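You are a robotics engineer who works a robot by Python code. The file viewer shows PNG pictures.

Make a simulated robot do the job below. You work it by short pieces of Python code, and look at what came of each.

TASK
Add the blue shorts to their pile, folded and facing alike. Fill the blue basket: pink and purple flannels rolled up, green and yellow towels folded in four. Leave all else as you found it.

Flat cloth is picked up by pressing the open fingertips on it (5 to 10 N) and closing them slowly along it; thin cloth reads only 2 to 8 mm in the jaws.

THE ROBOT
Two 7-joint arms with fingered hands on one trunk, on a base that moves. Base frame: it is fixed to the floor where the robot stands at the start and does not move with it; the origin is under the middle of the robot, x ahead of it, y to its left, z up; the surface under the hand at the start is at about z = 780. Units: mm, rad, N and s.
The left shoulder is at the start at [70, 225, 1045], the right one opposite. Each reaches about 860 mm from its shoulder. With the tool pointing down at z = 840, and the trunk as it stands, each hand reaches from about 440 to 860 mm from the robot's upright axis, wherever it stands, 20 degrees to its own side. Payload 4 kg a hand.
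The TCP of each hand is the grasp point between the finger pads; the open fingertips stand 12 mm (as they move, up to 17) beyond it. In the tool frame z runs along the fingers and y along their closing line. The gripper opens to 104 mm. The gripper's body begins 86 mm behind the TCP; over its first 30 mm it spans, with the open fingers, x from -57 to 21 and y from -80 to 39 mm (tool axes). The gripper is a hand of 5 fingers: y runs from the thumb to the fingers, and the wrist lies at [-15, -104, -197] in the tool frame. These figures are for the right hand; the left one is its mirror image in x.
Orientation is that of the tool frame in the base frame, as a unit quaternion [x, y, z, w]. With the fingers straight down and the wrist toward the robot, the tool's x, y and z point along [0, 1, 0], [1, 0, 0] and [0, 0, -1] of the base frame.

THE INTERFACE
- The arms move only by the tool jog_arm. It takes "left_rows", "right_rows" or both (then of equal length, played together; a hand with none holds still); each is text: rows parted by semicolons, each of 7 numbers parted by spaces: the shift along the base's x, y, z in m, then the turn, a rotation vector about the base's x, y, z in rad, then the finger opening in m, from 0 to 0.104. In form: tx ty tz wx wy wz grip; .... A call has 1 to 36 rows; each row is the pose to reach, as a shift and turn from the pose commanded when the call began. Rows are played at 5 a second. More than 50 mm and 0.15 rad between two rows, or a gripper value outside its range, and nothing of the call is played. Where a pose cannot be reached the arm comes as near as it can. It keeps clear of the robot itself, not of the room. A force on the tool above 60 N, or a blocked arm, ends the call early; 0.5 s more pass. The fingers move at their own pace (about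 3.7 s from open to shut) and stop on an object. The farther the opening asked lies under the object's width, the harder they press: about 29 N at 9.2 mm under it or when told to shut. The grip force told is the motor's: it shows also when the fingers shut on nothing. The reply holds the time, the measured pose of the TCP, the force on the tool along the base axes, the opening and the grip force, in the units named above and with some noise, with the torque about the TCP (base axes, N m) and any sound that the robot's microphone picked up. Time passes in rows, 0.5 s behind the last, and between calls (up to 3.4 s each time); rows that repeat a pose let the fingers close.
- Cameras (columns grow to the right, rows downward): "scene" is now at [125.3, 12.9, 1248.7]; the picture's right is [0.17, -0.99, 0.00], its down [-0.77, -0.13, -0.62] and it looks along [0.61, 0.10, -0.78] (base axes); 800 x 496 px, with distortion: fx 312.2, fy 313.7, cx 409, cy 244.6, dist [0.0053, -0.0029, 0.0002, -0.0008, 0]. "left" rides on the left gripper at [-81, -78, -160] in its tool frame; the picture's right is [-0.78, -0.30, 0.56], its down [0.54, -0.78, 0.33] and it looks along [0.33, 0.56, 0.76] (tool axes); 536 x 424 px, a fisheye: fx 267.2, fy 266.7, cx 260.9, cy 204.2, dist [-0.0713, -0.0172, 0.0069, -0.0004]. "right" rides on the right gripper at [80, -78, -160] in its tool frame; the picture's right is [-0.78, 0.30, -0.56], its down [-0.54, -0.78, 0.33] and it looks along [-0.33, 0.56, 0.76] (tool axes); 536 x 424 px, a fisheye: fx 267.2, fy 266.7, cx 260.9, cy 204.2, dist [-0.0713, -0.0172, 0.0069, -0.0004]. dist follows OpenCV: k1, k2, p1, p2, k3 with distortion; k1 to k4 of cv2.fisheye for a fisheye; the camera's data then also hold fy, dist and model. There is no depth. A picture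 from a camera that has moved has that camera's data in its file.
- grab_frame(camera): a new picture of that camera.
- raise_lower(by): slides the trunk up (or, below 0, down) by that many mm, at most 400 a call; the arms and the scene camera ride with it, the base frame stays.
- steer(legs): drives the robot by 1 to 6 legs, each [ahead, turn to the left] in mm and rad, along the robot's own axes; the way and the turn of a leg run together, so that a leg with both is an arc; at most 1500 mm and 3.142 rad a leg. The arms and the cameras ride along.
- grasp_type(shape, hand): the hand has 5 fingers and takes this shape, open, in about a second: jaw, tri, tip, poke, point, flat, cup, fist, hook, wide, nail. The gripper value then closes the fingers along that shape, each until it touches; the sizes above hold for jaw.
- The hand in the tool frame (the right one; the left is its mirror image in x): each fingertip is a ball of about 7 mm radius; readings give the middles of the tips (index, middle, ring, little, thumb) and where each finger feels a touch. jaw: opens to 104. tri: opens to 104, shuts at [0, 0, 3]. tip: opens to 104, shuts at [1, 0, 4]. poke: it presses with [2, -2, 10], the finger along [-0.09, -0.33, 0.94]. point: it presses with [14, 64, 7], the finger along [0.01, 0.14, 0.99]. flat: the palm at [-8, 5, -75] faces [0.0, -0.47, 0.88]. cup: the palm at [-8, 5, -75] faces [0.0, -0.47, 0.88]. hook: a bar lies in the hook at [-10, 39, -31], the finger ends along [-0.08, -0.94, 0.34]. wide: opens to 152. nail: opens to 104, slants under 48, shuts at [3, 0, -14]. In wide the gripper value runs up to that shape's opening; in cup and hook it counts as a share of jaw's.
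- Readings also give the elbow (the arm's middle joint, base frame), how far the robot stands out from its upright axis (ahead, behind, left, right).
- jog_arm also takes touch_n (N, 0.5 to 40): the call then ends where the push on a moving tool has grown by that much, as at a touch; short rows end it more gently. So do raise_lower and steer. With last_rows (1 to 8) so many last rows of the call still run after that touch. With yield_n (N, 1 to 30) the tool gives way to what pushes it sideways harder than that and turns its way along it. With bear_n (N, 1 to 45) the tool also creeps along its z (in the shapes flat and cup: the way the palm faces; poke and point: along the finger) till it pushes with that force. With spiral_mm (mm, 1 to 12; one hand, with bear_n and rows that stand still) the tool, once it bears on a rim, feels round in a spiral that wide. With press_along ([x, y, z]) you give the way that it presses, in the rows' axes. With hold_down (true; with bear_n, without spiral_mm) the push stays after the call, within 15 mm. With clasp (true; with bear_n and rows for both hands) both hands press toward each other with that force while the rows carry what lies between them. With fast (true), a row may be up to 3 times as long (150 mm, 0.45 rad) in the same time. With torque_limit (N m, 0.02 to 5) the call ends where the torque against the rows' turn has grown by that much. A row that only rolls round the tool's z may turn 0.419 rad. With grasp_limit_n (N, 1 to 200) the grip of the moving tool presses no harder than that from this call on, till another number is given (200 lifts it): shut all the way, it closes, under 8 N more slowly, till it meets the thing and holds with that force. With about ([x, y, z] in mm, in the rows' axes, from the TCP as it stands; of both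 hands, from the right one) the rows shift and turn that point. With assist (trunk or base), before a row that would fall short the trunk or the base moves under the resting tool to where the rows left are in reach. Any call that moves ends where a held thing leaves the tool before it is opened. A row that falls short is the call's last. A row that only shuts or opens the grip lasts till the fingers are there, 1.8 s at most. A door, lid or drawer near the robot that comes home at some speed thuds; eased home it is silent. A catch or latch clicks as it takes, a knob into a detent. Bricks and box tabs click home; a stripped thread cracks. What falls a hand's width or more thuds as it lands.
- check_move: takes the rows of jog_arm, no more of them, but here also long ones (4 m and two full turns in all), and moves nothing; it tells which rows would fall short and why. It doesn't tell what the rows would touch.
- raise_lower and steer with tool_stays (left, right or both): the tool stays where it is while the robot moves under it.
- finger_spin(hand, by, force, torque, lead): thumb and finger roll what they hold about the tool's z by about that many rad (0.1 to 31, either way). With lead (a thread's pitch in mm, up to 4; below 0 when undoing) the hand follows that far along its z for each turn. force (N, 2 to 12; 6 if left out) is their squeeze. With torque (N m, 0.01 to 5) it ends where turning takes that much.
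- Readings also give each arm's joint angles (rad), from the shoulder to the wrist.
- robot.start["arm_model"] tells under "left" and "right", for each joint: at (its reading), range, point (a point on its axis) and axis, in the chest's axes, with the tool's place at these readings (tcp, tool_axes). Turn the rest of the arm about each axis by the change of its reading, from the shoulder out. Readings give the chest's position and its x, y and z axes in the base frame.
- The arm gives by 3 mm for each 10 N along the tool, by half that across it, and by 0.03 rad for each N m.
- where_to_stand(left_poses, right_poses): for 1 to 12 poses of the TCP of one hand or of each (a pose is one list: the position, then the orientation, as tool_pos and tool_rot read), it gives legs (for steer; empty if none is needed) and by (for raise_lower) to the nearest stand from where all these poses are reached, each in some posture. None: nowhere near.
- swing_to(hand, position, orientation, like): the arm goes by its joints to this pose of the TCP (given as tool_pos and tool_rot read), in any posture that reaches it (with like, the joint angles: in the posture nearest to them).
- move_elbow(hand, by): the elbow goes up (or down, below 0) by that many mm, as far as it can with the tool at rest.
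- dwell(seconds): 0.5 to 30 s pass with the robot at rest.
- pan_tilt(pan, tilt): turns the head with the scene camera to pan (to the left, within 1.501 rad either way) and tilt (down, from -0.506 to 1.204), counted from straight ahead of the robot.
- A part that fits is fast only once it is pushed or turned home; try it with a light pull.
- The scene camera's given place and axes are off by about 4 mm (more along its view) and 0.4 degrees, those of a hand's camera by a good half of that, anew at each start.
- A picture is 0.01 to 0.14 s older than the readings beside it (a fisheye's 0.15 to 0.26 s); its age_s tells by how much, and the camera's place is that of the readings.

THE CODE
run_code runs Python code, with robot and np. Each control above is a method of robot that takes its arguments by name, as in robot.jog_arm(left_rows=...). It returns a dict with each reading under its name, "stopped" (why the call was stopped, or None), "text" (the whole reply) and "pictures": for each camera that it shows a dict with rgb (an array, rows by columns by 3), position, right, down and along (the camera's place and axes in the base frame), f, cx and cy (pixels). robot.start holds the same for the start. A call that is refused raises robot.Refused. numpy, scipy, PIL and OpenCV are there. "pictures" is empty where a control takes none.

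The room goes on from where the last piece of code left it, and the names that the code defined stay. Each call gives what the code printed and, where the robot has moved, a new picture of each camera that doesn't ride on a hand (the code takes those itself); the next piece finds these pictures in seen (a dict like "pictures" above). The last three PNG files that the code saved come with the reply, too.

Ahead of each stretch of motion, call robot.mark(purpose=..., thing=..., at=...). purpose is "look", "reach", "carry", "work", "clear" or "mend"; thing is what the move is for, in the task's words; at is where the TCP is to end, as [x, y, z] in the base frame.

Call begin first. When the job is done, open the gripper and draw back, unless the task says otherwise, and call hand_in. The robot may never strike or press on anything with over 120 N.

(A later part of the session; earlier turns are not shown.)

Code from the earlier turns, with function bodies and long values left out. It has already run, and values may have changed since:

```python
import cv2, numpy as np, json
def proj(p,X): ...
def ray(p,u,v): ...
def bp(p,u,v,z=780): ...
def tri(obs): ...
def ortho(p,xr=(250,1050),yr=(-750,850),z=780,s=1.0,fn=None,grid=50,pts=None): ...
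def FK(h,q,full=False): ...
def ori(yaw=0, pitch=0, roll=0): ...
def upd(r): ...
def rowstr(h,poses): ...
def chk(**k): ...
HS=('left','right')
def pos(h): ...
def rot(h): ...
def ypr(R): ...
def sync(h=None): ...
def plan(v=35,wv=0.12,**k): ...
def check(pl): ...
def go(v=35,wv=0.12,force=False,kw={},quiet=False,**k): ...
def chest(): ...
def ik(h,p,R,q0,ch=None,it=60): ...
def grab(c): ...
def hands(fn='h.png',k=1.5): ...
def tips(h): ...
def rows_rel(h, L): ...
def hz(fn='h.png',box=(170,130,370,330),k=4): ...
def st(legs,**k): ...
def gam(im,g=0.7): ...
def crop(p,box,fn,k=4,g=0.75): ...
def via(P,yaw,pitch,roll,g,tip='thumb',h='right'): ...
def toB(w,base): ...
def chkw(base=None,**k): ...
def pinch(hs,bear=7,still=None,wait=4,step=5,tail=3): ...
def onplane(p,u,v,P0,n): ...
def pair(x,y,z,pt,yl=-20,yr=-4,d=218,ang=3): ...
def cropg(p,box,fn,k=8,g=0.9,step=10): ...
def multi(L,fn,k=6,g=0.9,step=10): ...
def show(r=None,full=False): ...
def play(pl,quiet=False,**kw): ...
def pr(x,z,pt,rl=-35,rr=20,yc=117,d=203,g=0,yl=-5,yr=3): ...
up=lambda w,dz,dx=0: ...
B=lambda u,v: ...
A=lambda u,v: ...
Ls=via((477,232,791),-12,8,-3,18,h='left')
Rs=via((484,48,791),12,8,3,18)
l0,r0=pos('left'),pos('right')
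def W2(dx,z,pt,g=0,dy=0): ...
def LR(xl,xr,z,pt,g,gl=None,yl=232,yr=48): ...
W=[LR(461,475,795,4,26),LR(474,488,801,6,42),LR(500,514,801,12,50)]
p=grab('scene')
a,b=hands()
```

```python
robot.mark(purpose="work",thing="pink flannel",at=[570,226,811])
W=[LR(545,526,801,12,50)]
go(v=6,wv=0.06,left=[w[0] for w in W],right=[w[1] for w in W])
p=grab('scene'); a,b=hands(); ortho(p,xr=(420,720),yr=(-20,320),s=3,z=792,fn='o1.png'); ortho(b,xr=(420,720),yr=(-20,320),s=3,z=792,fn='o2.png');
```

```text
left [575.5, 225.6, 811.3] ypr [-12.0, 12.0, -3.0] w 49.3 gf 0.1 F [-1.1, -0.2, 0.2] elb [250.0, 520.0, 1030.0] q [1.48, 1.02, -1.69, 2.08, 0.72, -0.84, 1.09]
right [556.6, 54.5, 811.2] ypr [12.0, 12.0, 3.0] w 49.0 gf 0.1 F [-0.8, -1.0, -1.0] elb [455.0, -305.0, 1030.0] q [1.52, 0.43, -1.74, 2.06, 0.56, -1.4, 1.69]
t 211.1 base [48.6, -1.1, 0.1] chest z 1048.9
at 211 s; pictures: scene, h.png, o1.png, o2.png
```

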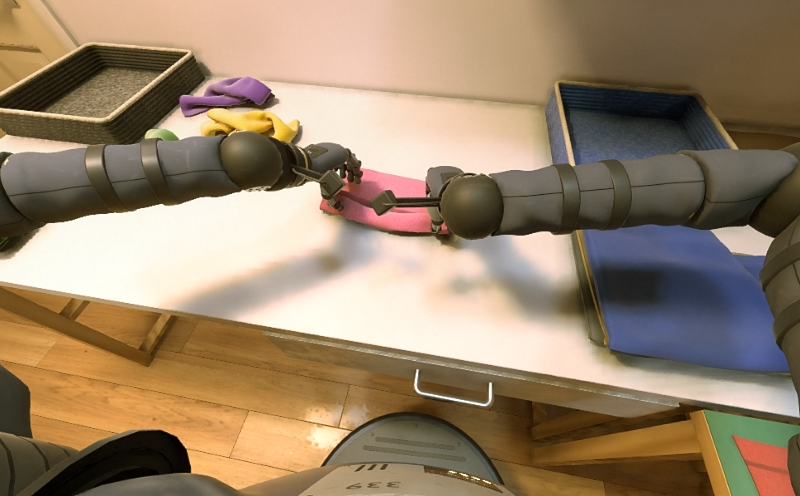

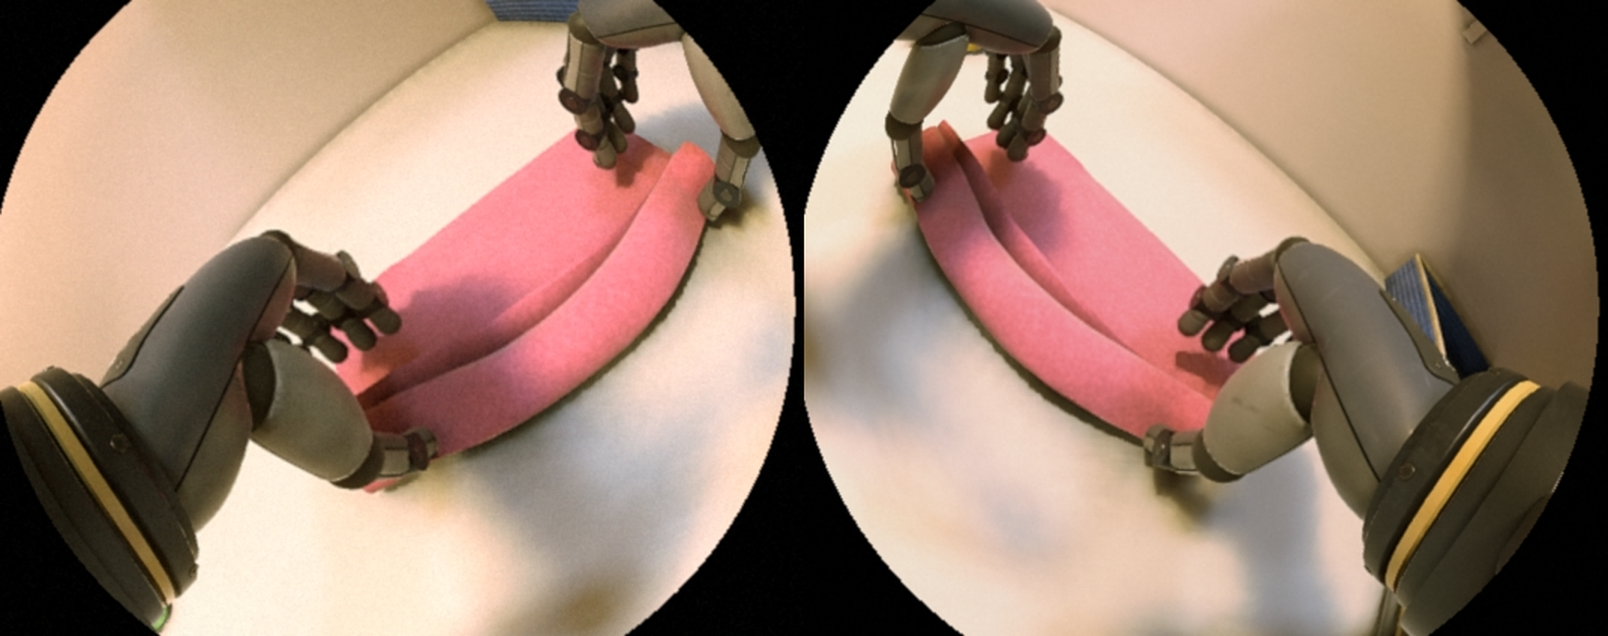

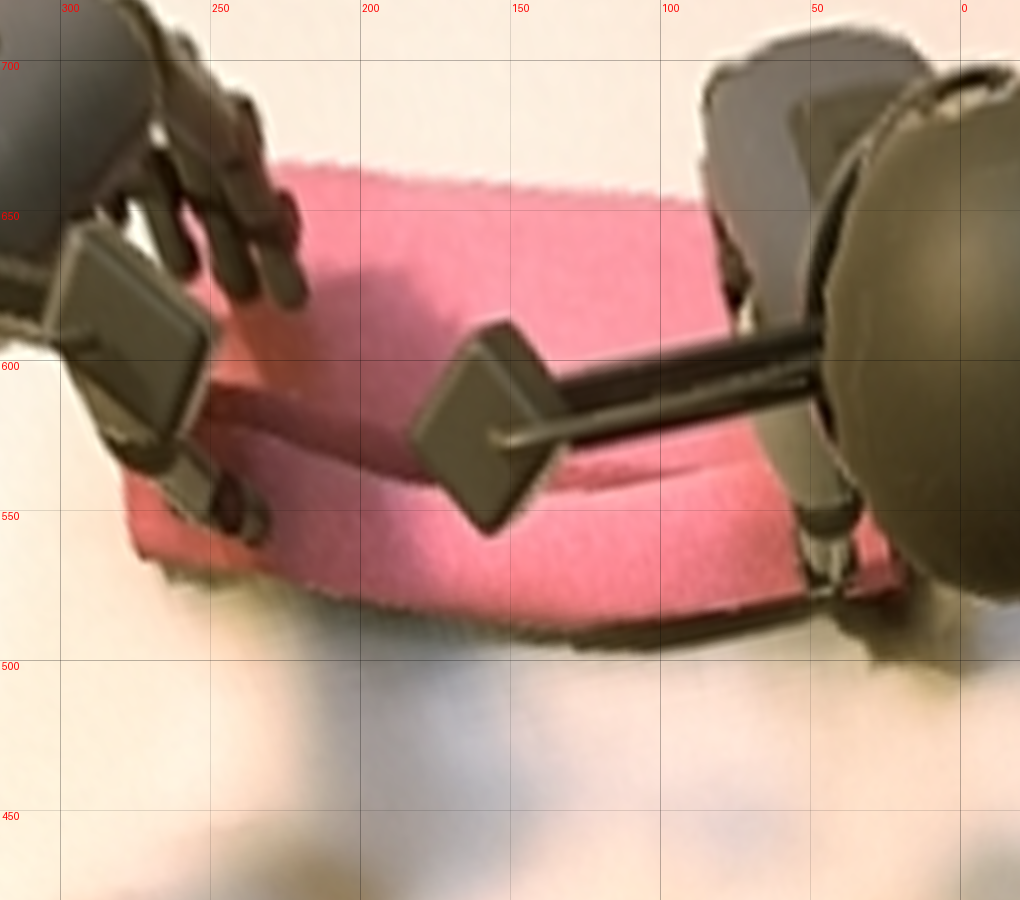

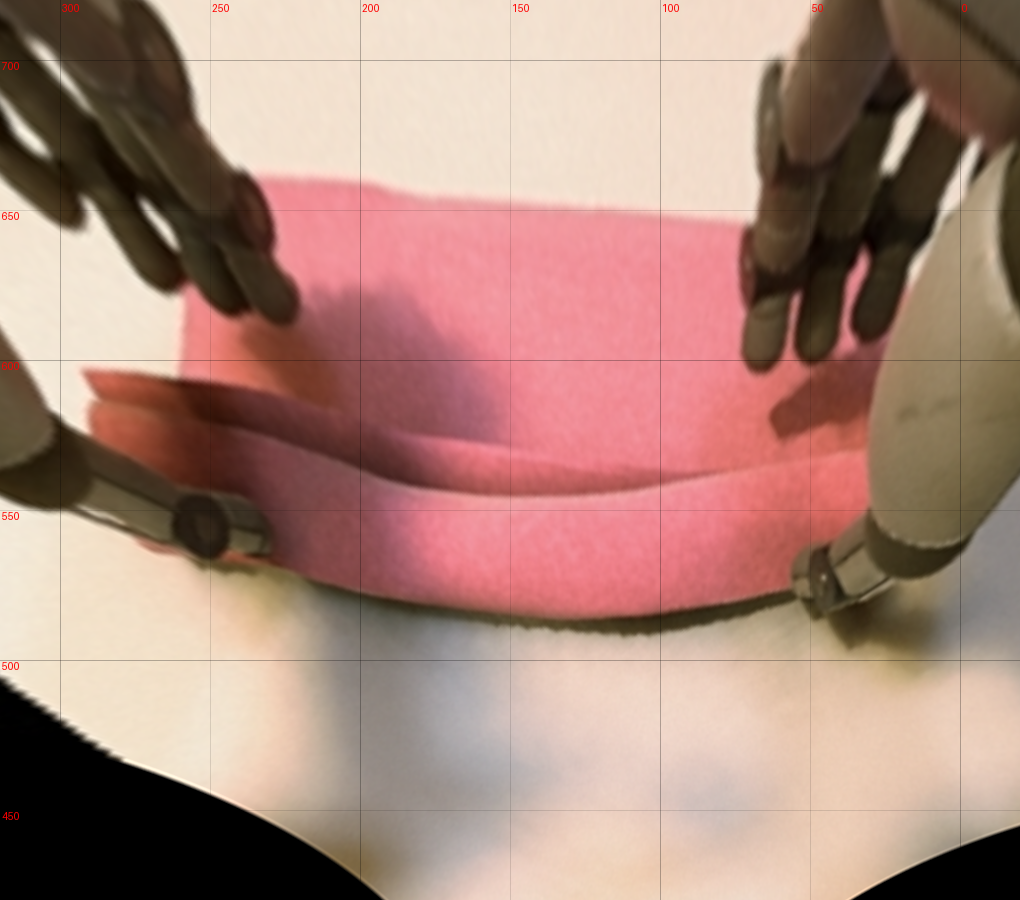

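```python
robot.mark(purpose="mend",thing="pink flannel",at=[520,226,811])
W=[LR(490,506,801,12,50)]
go(v=9,wv=0.06,left=[w[0] for w in W],right=[w[1] for w in W],quiet=True)
p0=grab('scene'); a0,b0=hands('h0.png')
go(v=[10,20],wv=0.1,left=[up(W[0][0],22),(520,240,860,-14,24,0,70)],right=[up(W[0][1],22),(525,50,860,14,24,0,70)])
p=grab('scene'); a,b=hands(); ortho(b,xr=(420,720),yr=(-20,320),s=3,z=792,fn='o2.png');
```

```text
left [520.2, 239.5, 860.9] ypr [-14.0, 24.0, -0.0] w 68.8 gf 0.0 F [-2.0, -0.3, -1.4] elb [174.0, 550.0, 1030.0] q [1.41, 1.27, -1.61, 2.38, 0.43, -0.83, 1.22]
right [524.7, 50.1, 860.5] ypr [14.0, 24.0, 0.0] w 67.9 gf 0.0 F [0.5, -1.3, -1.0] elb [457.0, -298.0, 1049.0] q [1.58, 0.41, -1.77, 2.26, 0.41, -1.62, 1.78]
t 214.5 base [48.6, -1.1, 0.1] chest z 1049.2
at 214 s; pictures: scene, h0.png, h.png, o2.png
```

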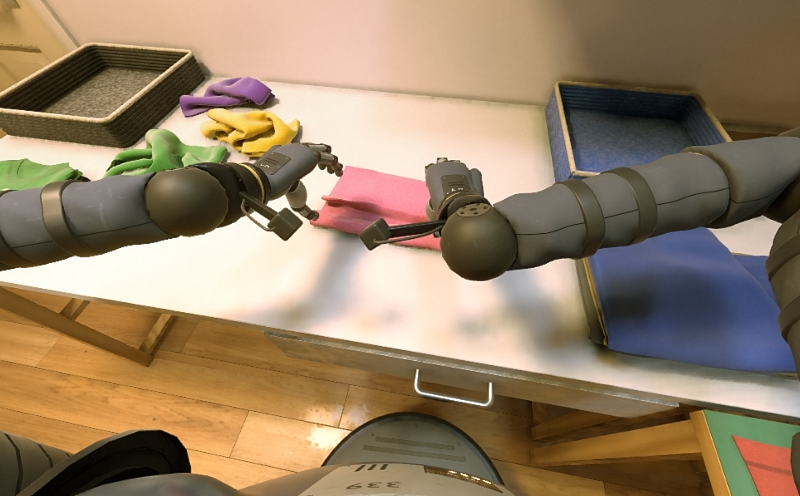

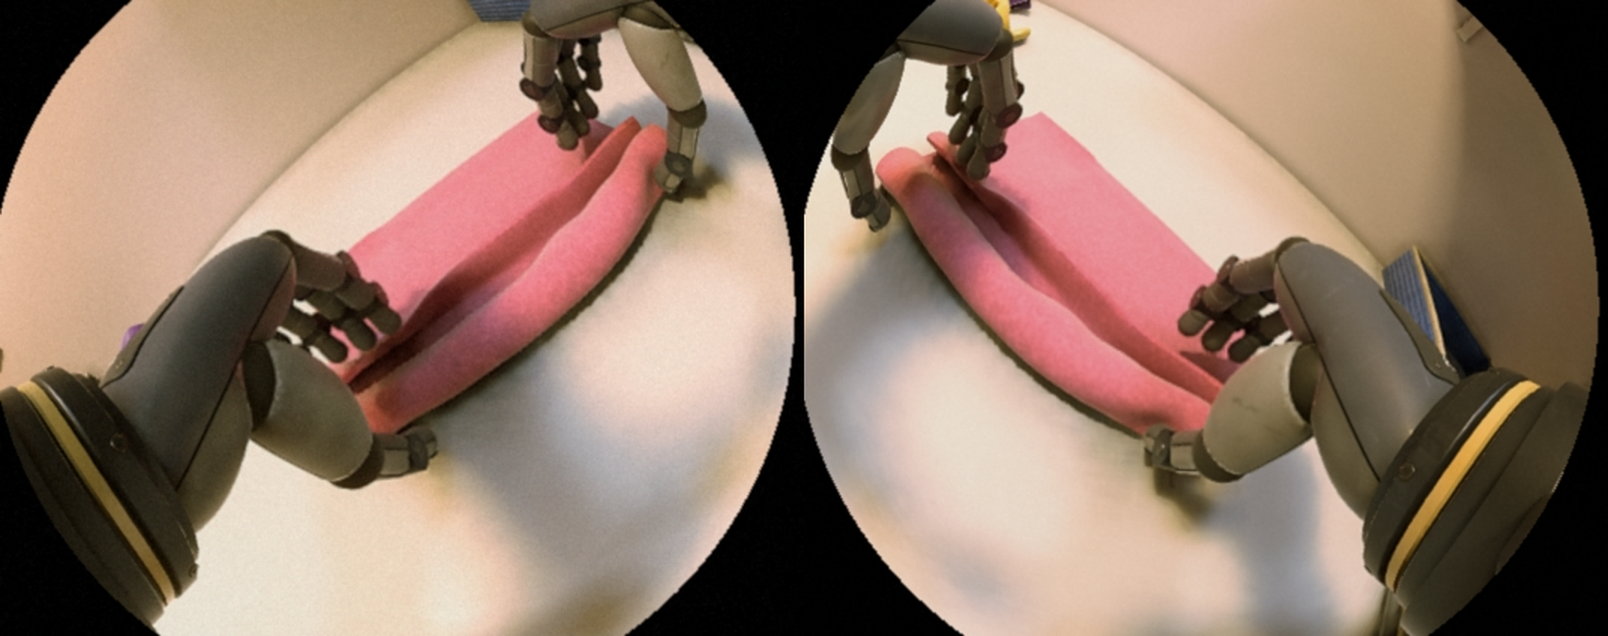

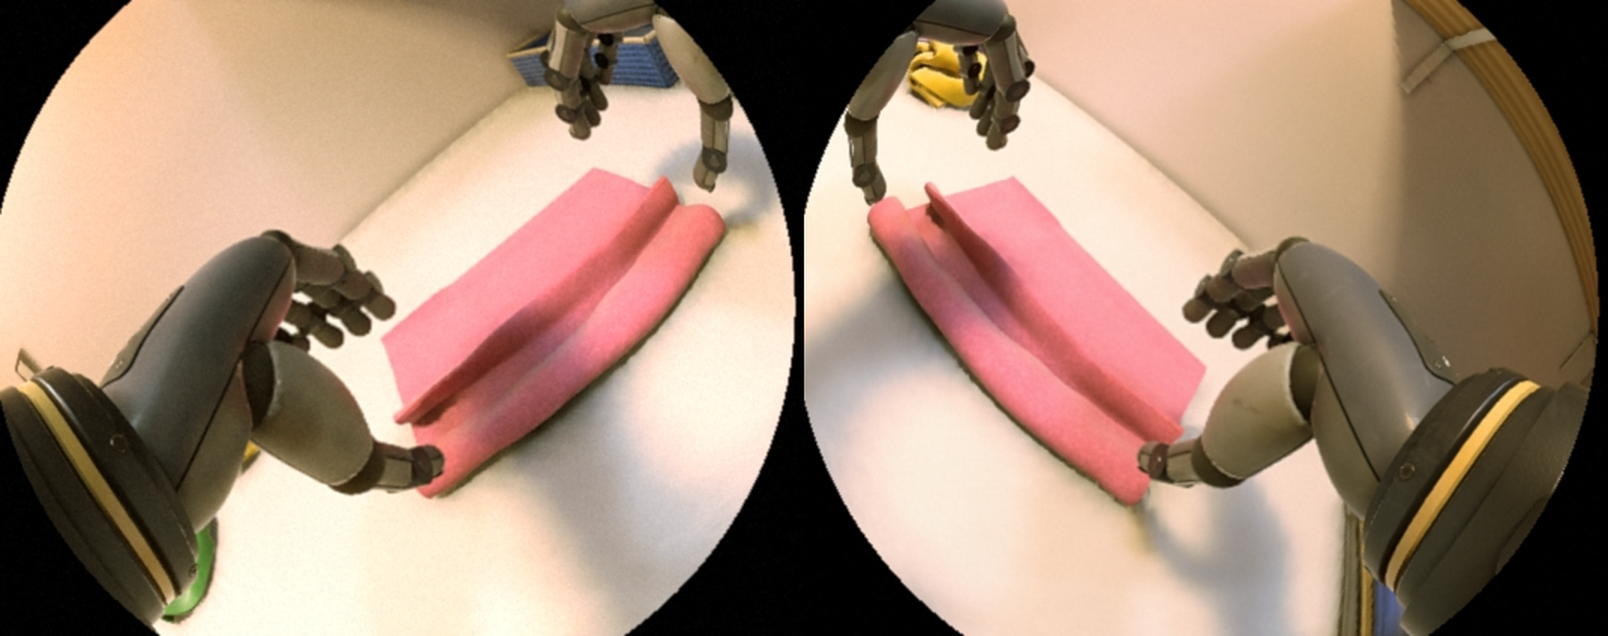

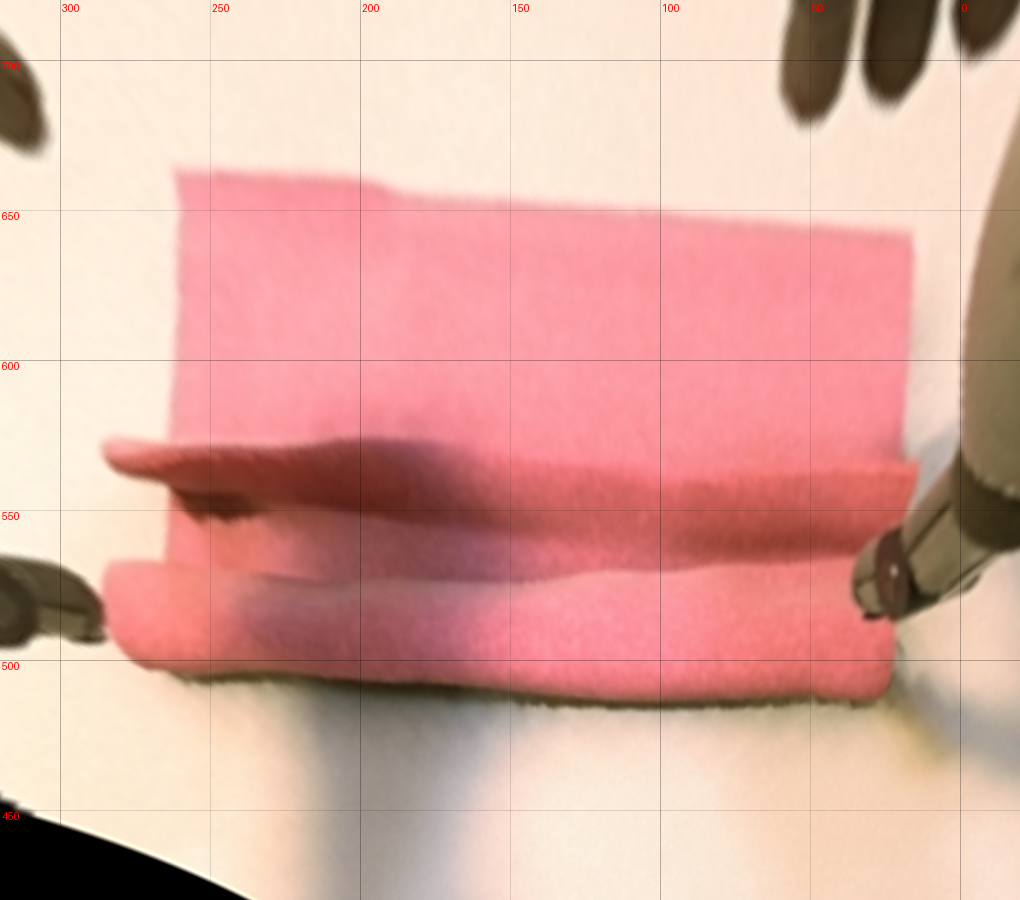

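```python
W=[LR(600,590,826,26,50,yl=228,yr=52),LR(612,602,789.5,28,40,yl=228,yr=52),LR(665,660,789.5,28,30,yl=228,yr=52),LR(660,655,825,28,26,yl=228,yr=52),LR(530,530,835,28,24,yl=232,yr=48)]
go(v=[24,12,11,16,30],wv=0.1,left=[w[0] for w in W],right=[w[1] for w in W])
p=grab('scene'); a,b=hands(); ortho(b,xr=(420,760),yr=(-20,320),s=3,z=790,fn='o2.png'); ortho(a,xr=(420,760),yr=(-20,320),s=3,z=790,fn='o1.png');
```

```text
left [544.8, 229.2, 846.7] ypr [-12.0, 28.0, -3.0] w 22.3 gf 0.0 F [-1.7, 1.1, -1.8] elb [194.0, 544.0, 1016.0] q [1.36, 1.2, -1.62, 2.31, 0.27, -0.8, 1.35]
right [545.1, 51.0, 847.4] ypr [12.0, 28.0, 3.0] w 26.4 gf 0.2 F [-0.1, -2.0, 0.9] elb [456.0, -304.0, 1033.0] q [1.55, 0.43, -1.82, 2.23, 0.26, -1.58, 1.84]
t 219.5 base [48.6, -1.1, 0.1] chest z 1045.3
at 220 s; pictures: scene, h.png, o2.png, o1.png
```

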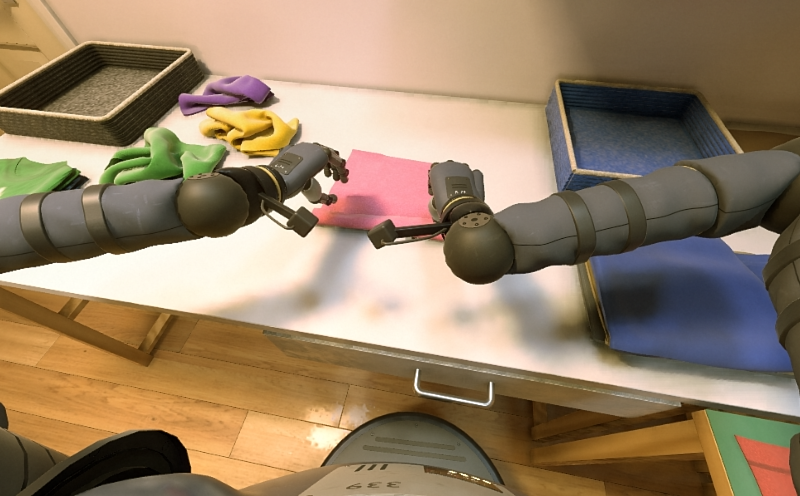

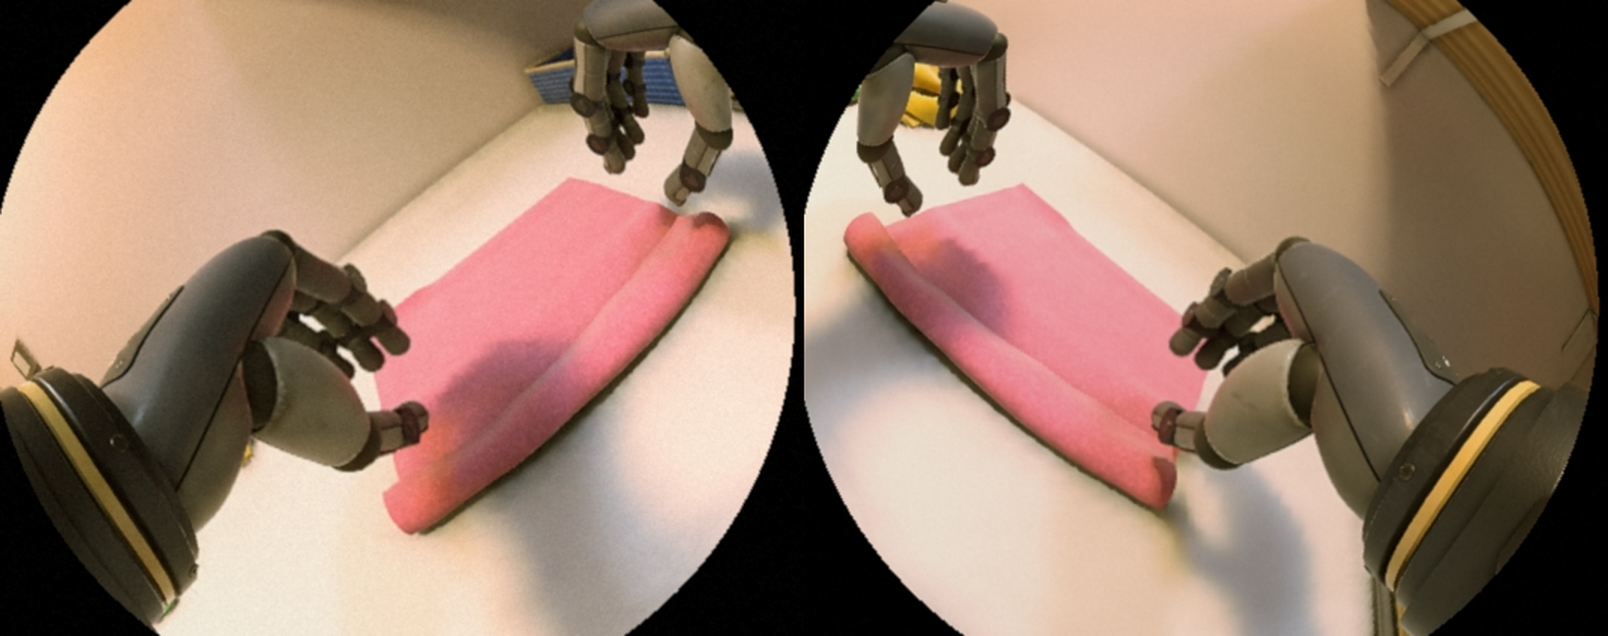

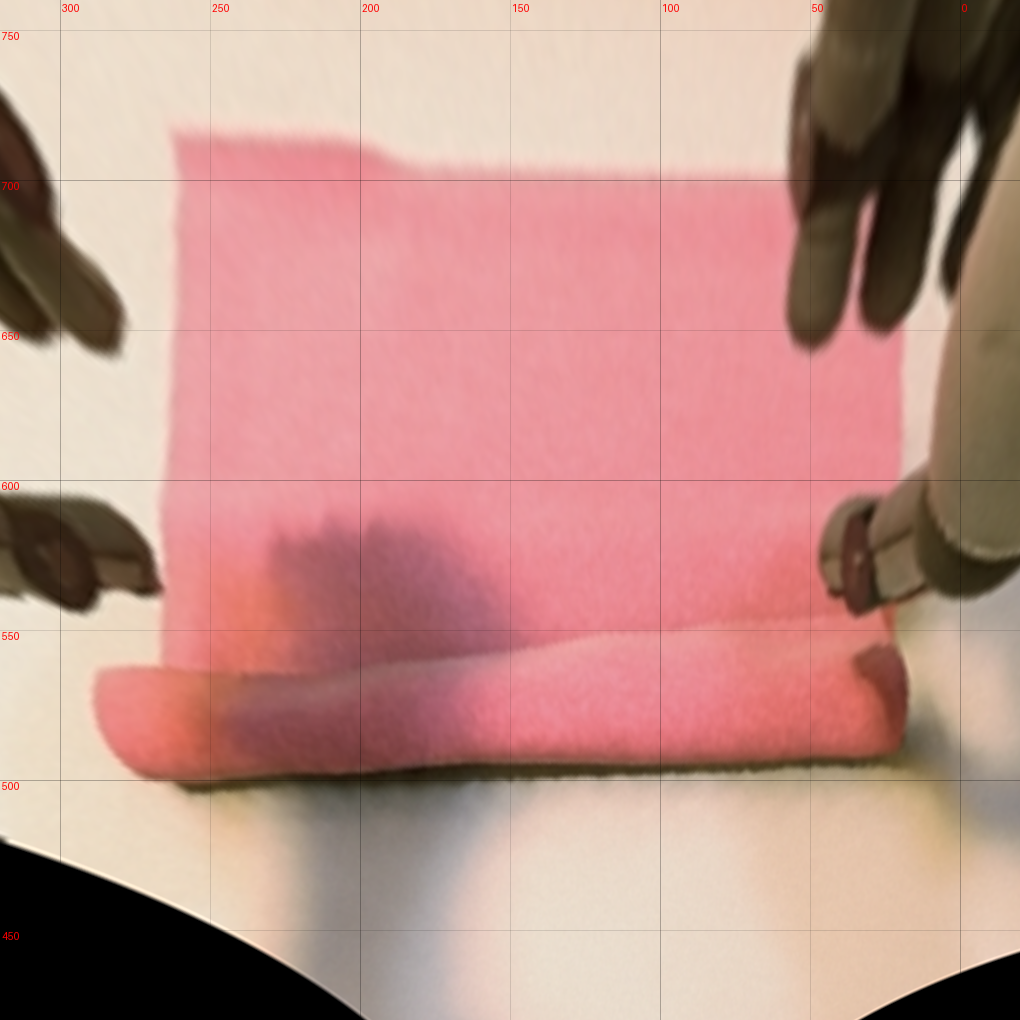

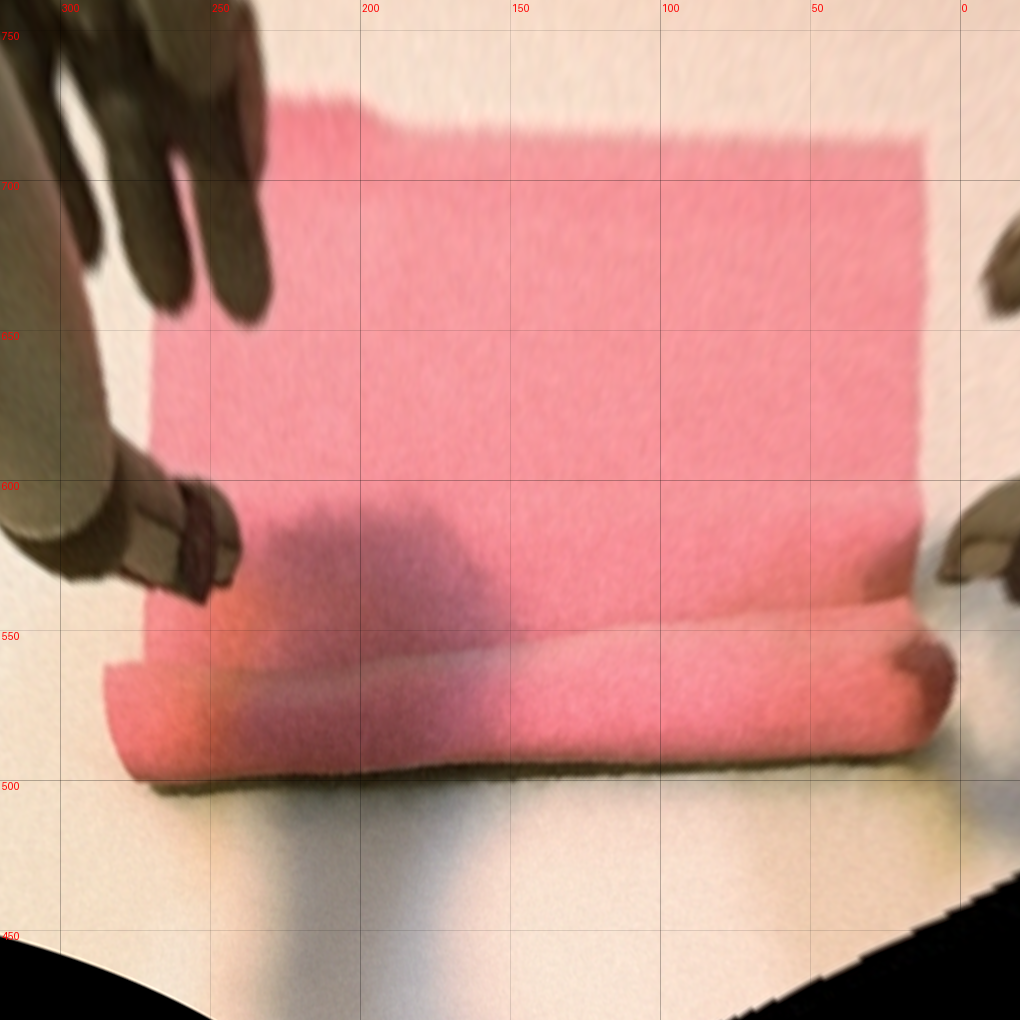

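```python
p=grab('scene')
from PIL import Image
Image.fromarray(p['rgb']).resize((1600,992),Image.LANCZOS).save('/tmp/s.png')
a,b=hands('/tmp/h.png')
ortho(p,(430,800),(-60,340),785,2.5,'/tmp/o.png')
print(pos('left'),pos('right'))
```

```text
[544.8 229.2 846.7] [545.1  51.  847.4]
at 220 s; pictures: s.png, h.png, o.png
```

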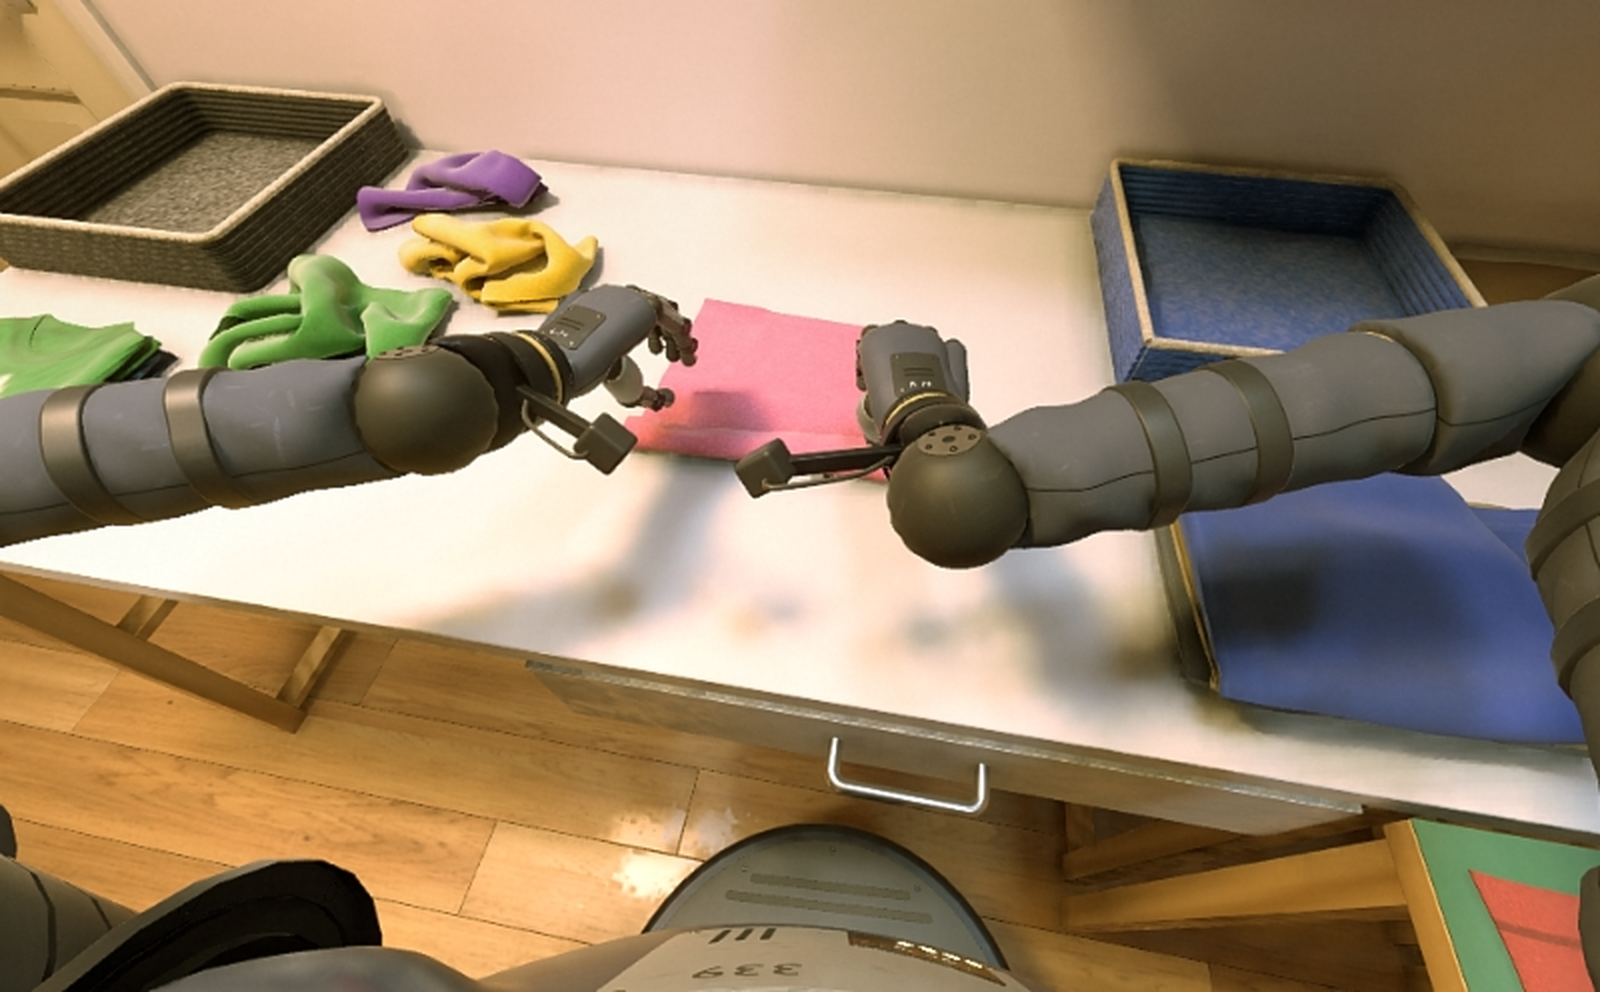

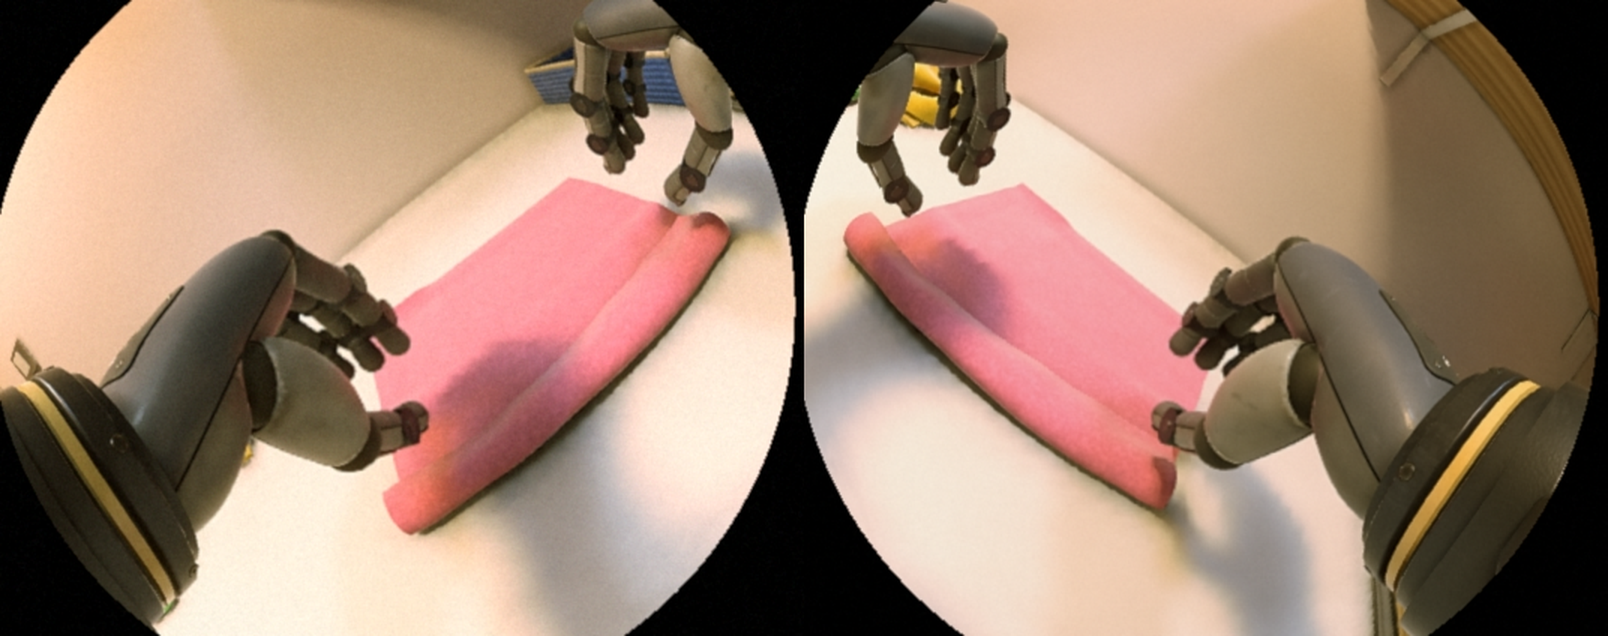

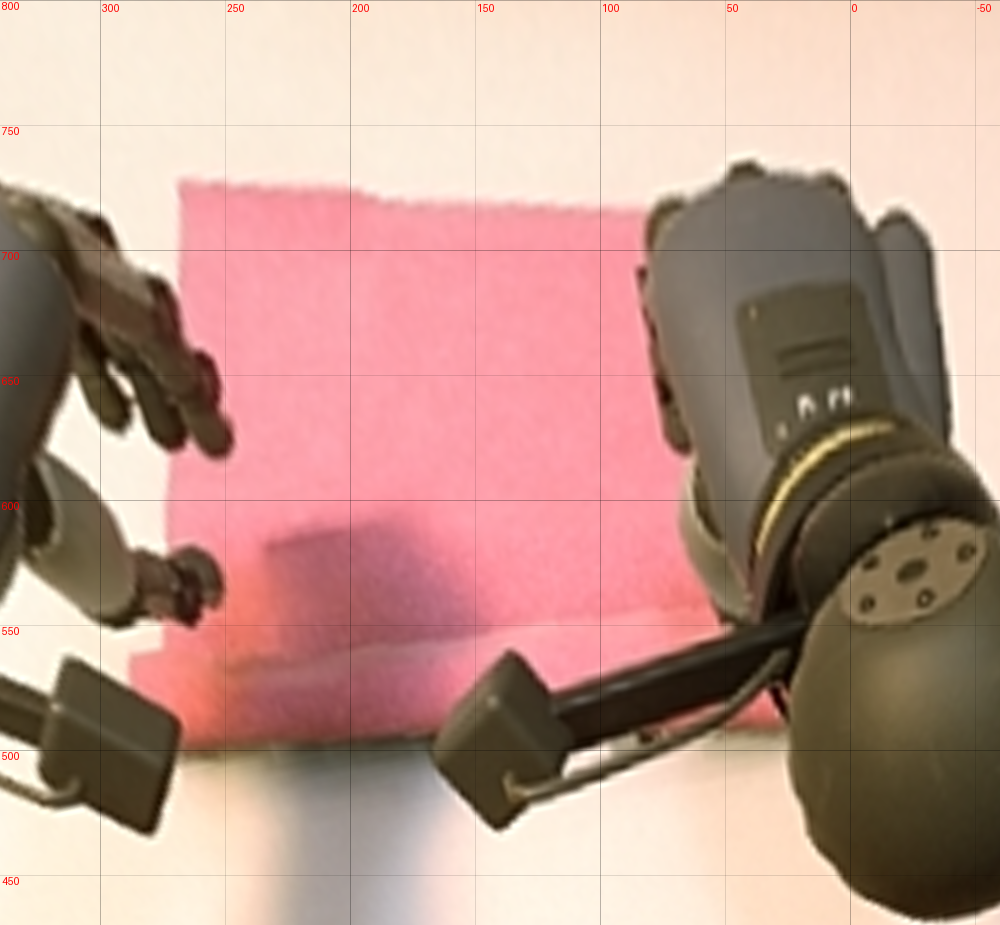

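```python
def FT(xfl,xfr,zf,zt,g,yl=226,yr=54,pt=None):
    """finger-based waypoint pair: finger centre (x,zf), thumb centre height zt, opening g"""
    if pt is None: pt=np.degrees(np.arcsin((zf-zt)/(g+14)))
    return via((xfl,yl,zf),-12,pt,-3,g,tip='mid',h='left'),via((xfr,yr,zf),12,pt,3,g,tip='mid')
def go2(W,**k): return go(left=[w[0] for w in W],right=[w[1] for w in W],**k)
xl,xr=529,535
A=FT(xl,xr,795.5,786,32)
print(np.round(A,1))
robot.mark(purpose='reach',thing='pink flannel',at=[float(v) for v in A[1][:3]])
r=go2([(up(A[0],30,-2),up(A[1],30,-2)),(up(A[0],8),up(A[1],8)),A],v=[25,12,5])
print(tips('left'),tips('right'))
hands('/tmp/h.png');
```

```text
[[505.7 228.6 794.5 -12.   11.9  -3.   32. ]
 [511.7  51.4 794.5  12.   11.9   3.   32. ]]
  > left_touch: [-, -, -, -, [-2.8, -26.9, 12.0]]
  > right_touch: [-, -, -, -, [3.1, -26.2, 12.1]]
left [505.4, 228.3, 797.6] ypr [-12.0, 12.0, -3.0] w 30.7 gf 0.0 F [-0.4, 1.4, 5.2] elb [206.0, 540.0, 1023.0] q [1.4, 1.17, -1.7, 2.31, 0.56, -0.89, 1.21]
right [510.7, 51.6, 797.1] ypr [12.0, 12.0, 3.0] w 32.5 gf 0.1 F [0.0, -1.5, 3.8] elb [455.0, -299.0, 1018.0] q [1.48, 0.41, -1.78, 2.18, 0.5, -1.51, 1.79]
t 221.3 base [48.6, -1.1, 0.1] chest z 1051.1
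[[527. 217. 798.]
 [531. 234. 798.]
 [533. 252. 801.]
 [537. 266. 812.]
 [484. 233. 789.]] [[532.  62. 798.]
 [536.  46. 797.]
 [538.  30. 801.]
 [542.  14. 812.]
 [489.  47. 789.]]
at 221 s; pictures: scene, h.png
```

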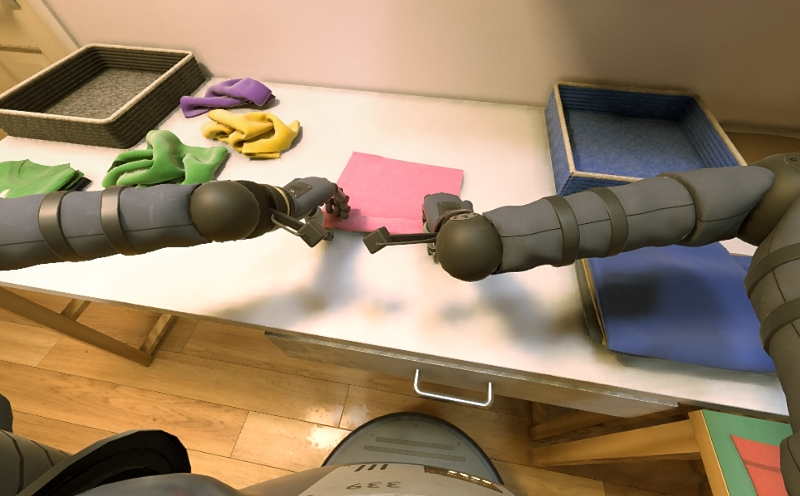

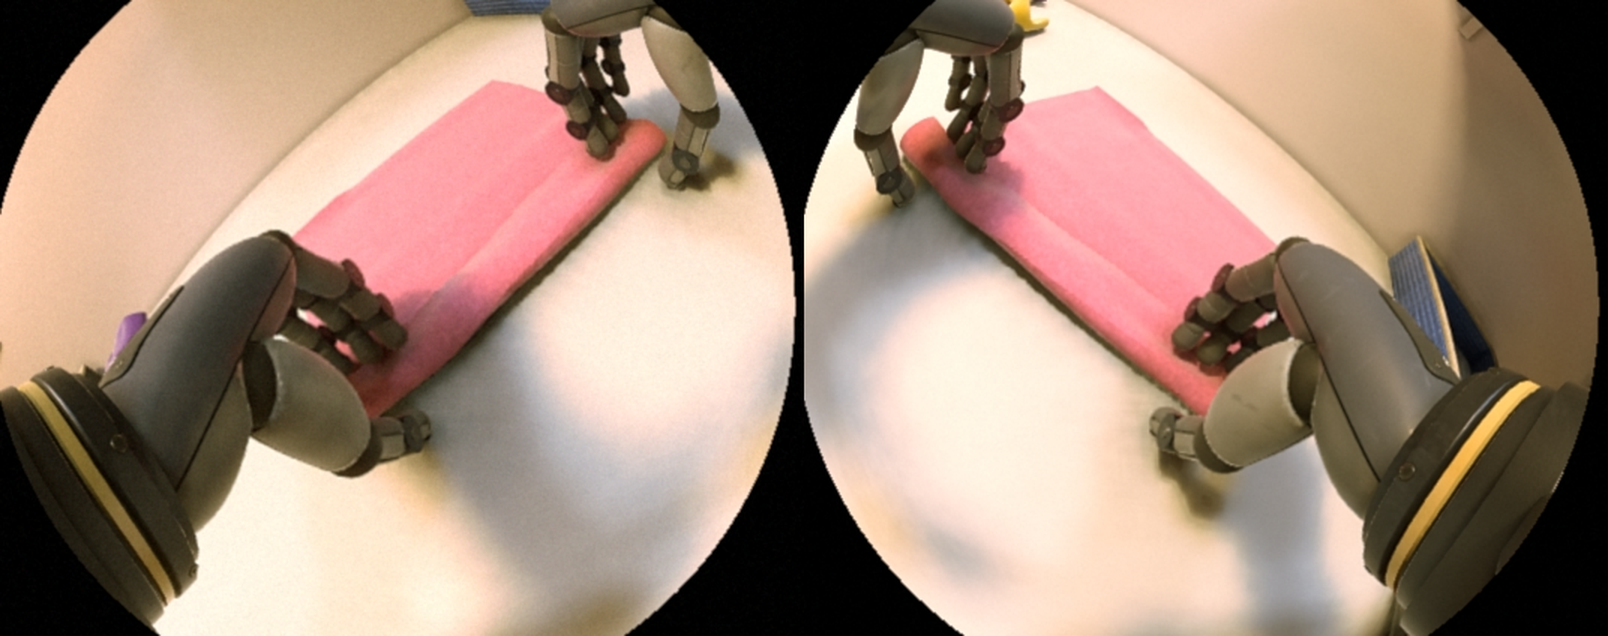

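```python
robot.mark(purpose='work',thing='pink flannel',at=[524,53,793])
W=[FT(xl,xr,793.5,786.5,g) for g in (30,24,18,12,8)]
last=W[-1]
W.append(tuple((*w[:6],0) for w in last))
pl={'left':[], 'right':[]}
for w in W+[W[-1]]:
    for h,q in zip(('left','right'),w): pl[h].append((np.array(q[:3]),ori(*q[3:6]),q[6]/1000))
r=play(pl)
print(tips('left'),tips('right'))
a,b=hands('/tmp/h.png');
```

```text
left [516.9, 226.1, 793.2] ypr [-12.0, 18.0, -3.0] w 7.4 gf 29.1 F [0.8, -0.1, 4.2] elb [201.0, 540.0, 1010.0] q [1.3, 1.17, -1.68, 2.3, 0.34, -0.84, 1.31]
right [523.3, 54.6, 794.3] ypr [12.0, 19.0, 3.0] w 6.2 gf 29.4 F [-0.2, -0.6, 5.1] elb [455.0, -295.0, 1007.0] q [1.45, 0.4, -1.82, 2.17, 0.34, -1.54, 1.82]
t 223.6 base [48.6, -1.1, 0.1] chest z 1050.9
[[527. 212. 793.]
 [530. 234. 793.]
 [530. 251. 794.]
 [531. 268. 805.]
 [517. 224. 795.]] [[529.  68. 795.]
 [537.  46. 794.]
 [536.  29. 794.]
 [537.  13. 806.]
 [523.  56. 795.]]
at 224 s; pictures: scene, h.png
```

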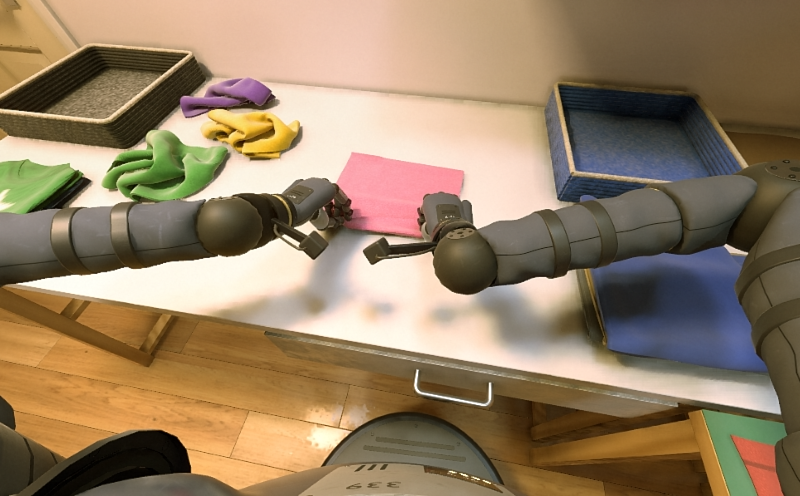

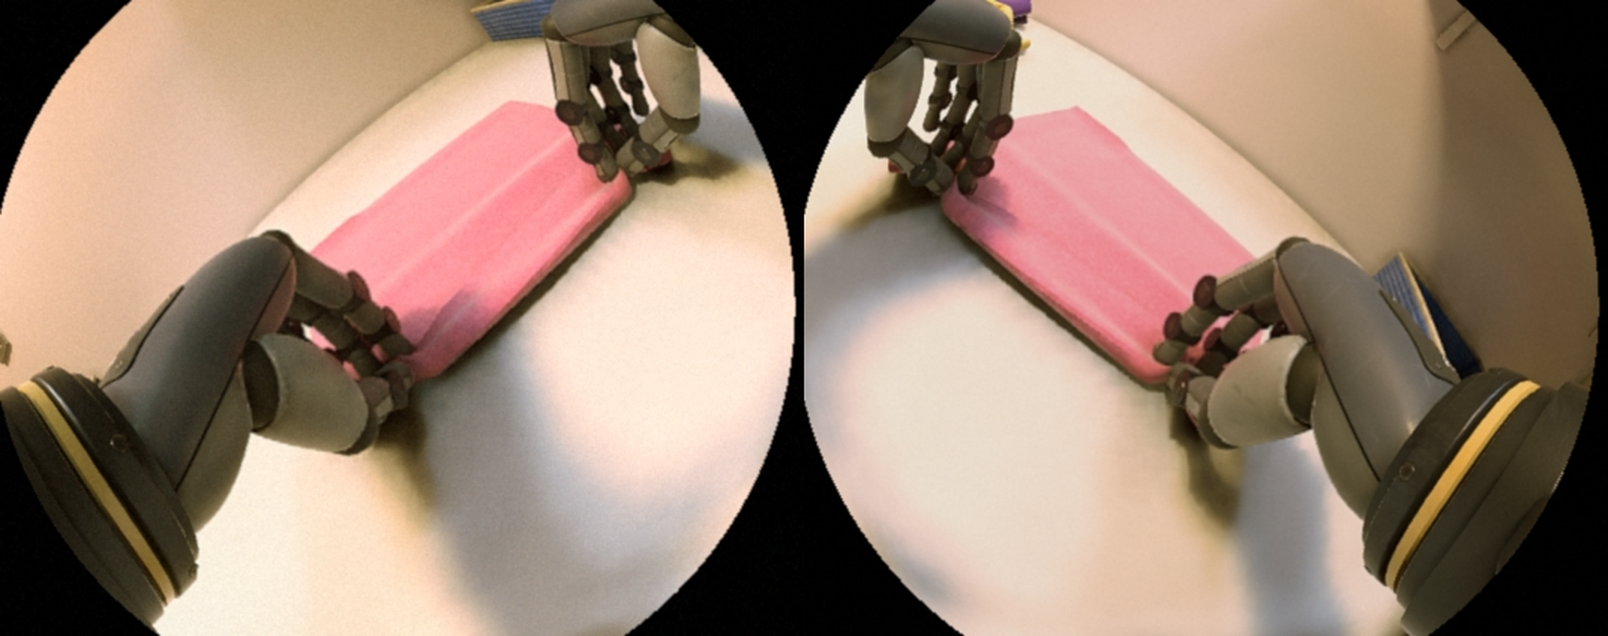

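```python
multi([(a,(220,190,340,300)),(a,(360,60,480,170)),(b,(200,190,320,300)),(b,(40,60,160,170))],'/tmp/m.png',4,1.0) if False else None
import inspect
from PIL import Image
def tile(L,fn,k=5,gam=0.7,cols=2):
    ims=[]
    for p,bx in L:
        im=Image.fromarray((255*(p['rgb']/255.)**gam).astype(np.uint8)).crop(bx); ims.append(im.resize((im.width*k,im.height*k),Image.BICUBIC))
    w=max(i.width for i in ims);h=max(i.height for i in ims); rows=(len(ims)+cols-1)//cols
    o=Image.new('RGB',(w*cols,h*rows))
    for n,i in enumerate(ims): o.paste(i,((n%cols)*w,(n//cols)*h))
    o.save(fn)
tile([(a,(200,180,340,300)),(a,(340,50,480,170)),(b,(190,180,330,300)),(b,(30,50,170,170))],'/tmp/m.png')
print(r['text'])
```

```text
time_s: 223.6
left_tool_pos: [516.9, 226.1, 793.2]
left_tool_rot: [0.77, 0.617, 0.08, 0.14]
left_contact_force: [0.8, -0.1, 4.2]
left_mean force: [0.61, -0.49, 3.4]
left_wrist_torque: [-0.33, 0.11, 0.08]
left_grip_width: 7.4
left_finger_force: 29.1
left_shape: jaw
left_fingertips: [[-11.2, 12.0, 4.3], [11.2, 10.6, 3.4], [27.5, 7.6, 0.3], [43.3, 8.5, -12.2], [-1.8, 1.3, -1.3]]
left_joint angles: [1.304, 1.173, -1.676, 2.302, 0.337, -0.838, 1.309]
left_elbow: [201.0, 540.0, 1010.0]
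right_tool_pos: [523.3, 54.6, 794.3]
right_tool_rot: [0.619, 0.769, 0.14, 0.083]
right_contact_force: [-0.2, -0.6, 5.1]
right_mean force: [-0.25, -1.18, 4.28]
right_wrist_torque: [0.17, -0.07, 0.16]
right_grip_width: 6.2
right_finger_force: 29.4
right_shape: jaw
right_fingertips: [[11.9, 8.3, 2.8], [-11.0, 10.4, 3.8], [-27.3, 6.3, 1.5], [-42.9, 8.6, -11.9], [1.0, 0.3, -0.2]]
right_joint angles: [1.447, 0.4, -1.822, 2.173, 0.339, -1.543, 1.824]
right_elbow: [455.0, -295.0, 1007.0]
left joints allow a turn about the tool's z of: [0.524, -1.92]
right joints allow a turn about the tool's z of: [1.222, -1.571]
trunk travel left (down, up): [-544.0, 396.0]
robot x, y, heading: [48.6, -1.1, 0.1]
stands out: [540.0, 270.0, 590.0, 400.0]
chest position: [44.0, 0.0, 1050.9]
chest axes: [[0.9948, 0.1015, 0.0006], [-0.1015, 0.9948, 0.0], [-0.0006, 0.0, 1.0]]
head pan, tilt: [0.099, 0.951]
at 224 s; pictures: m.png
```

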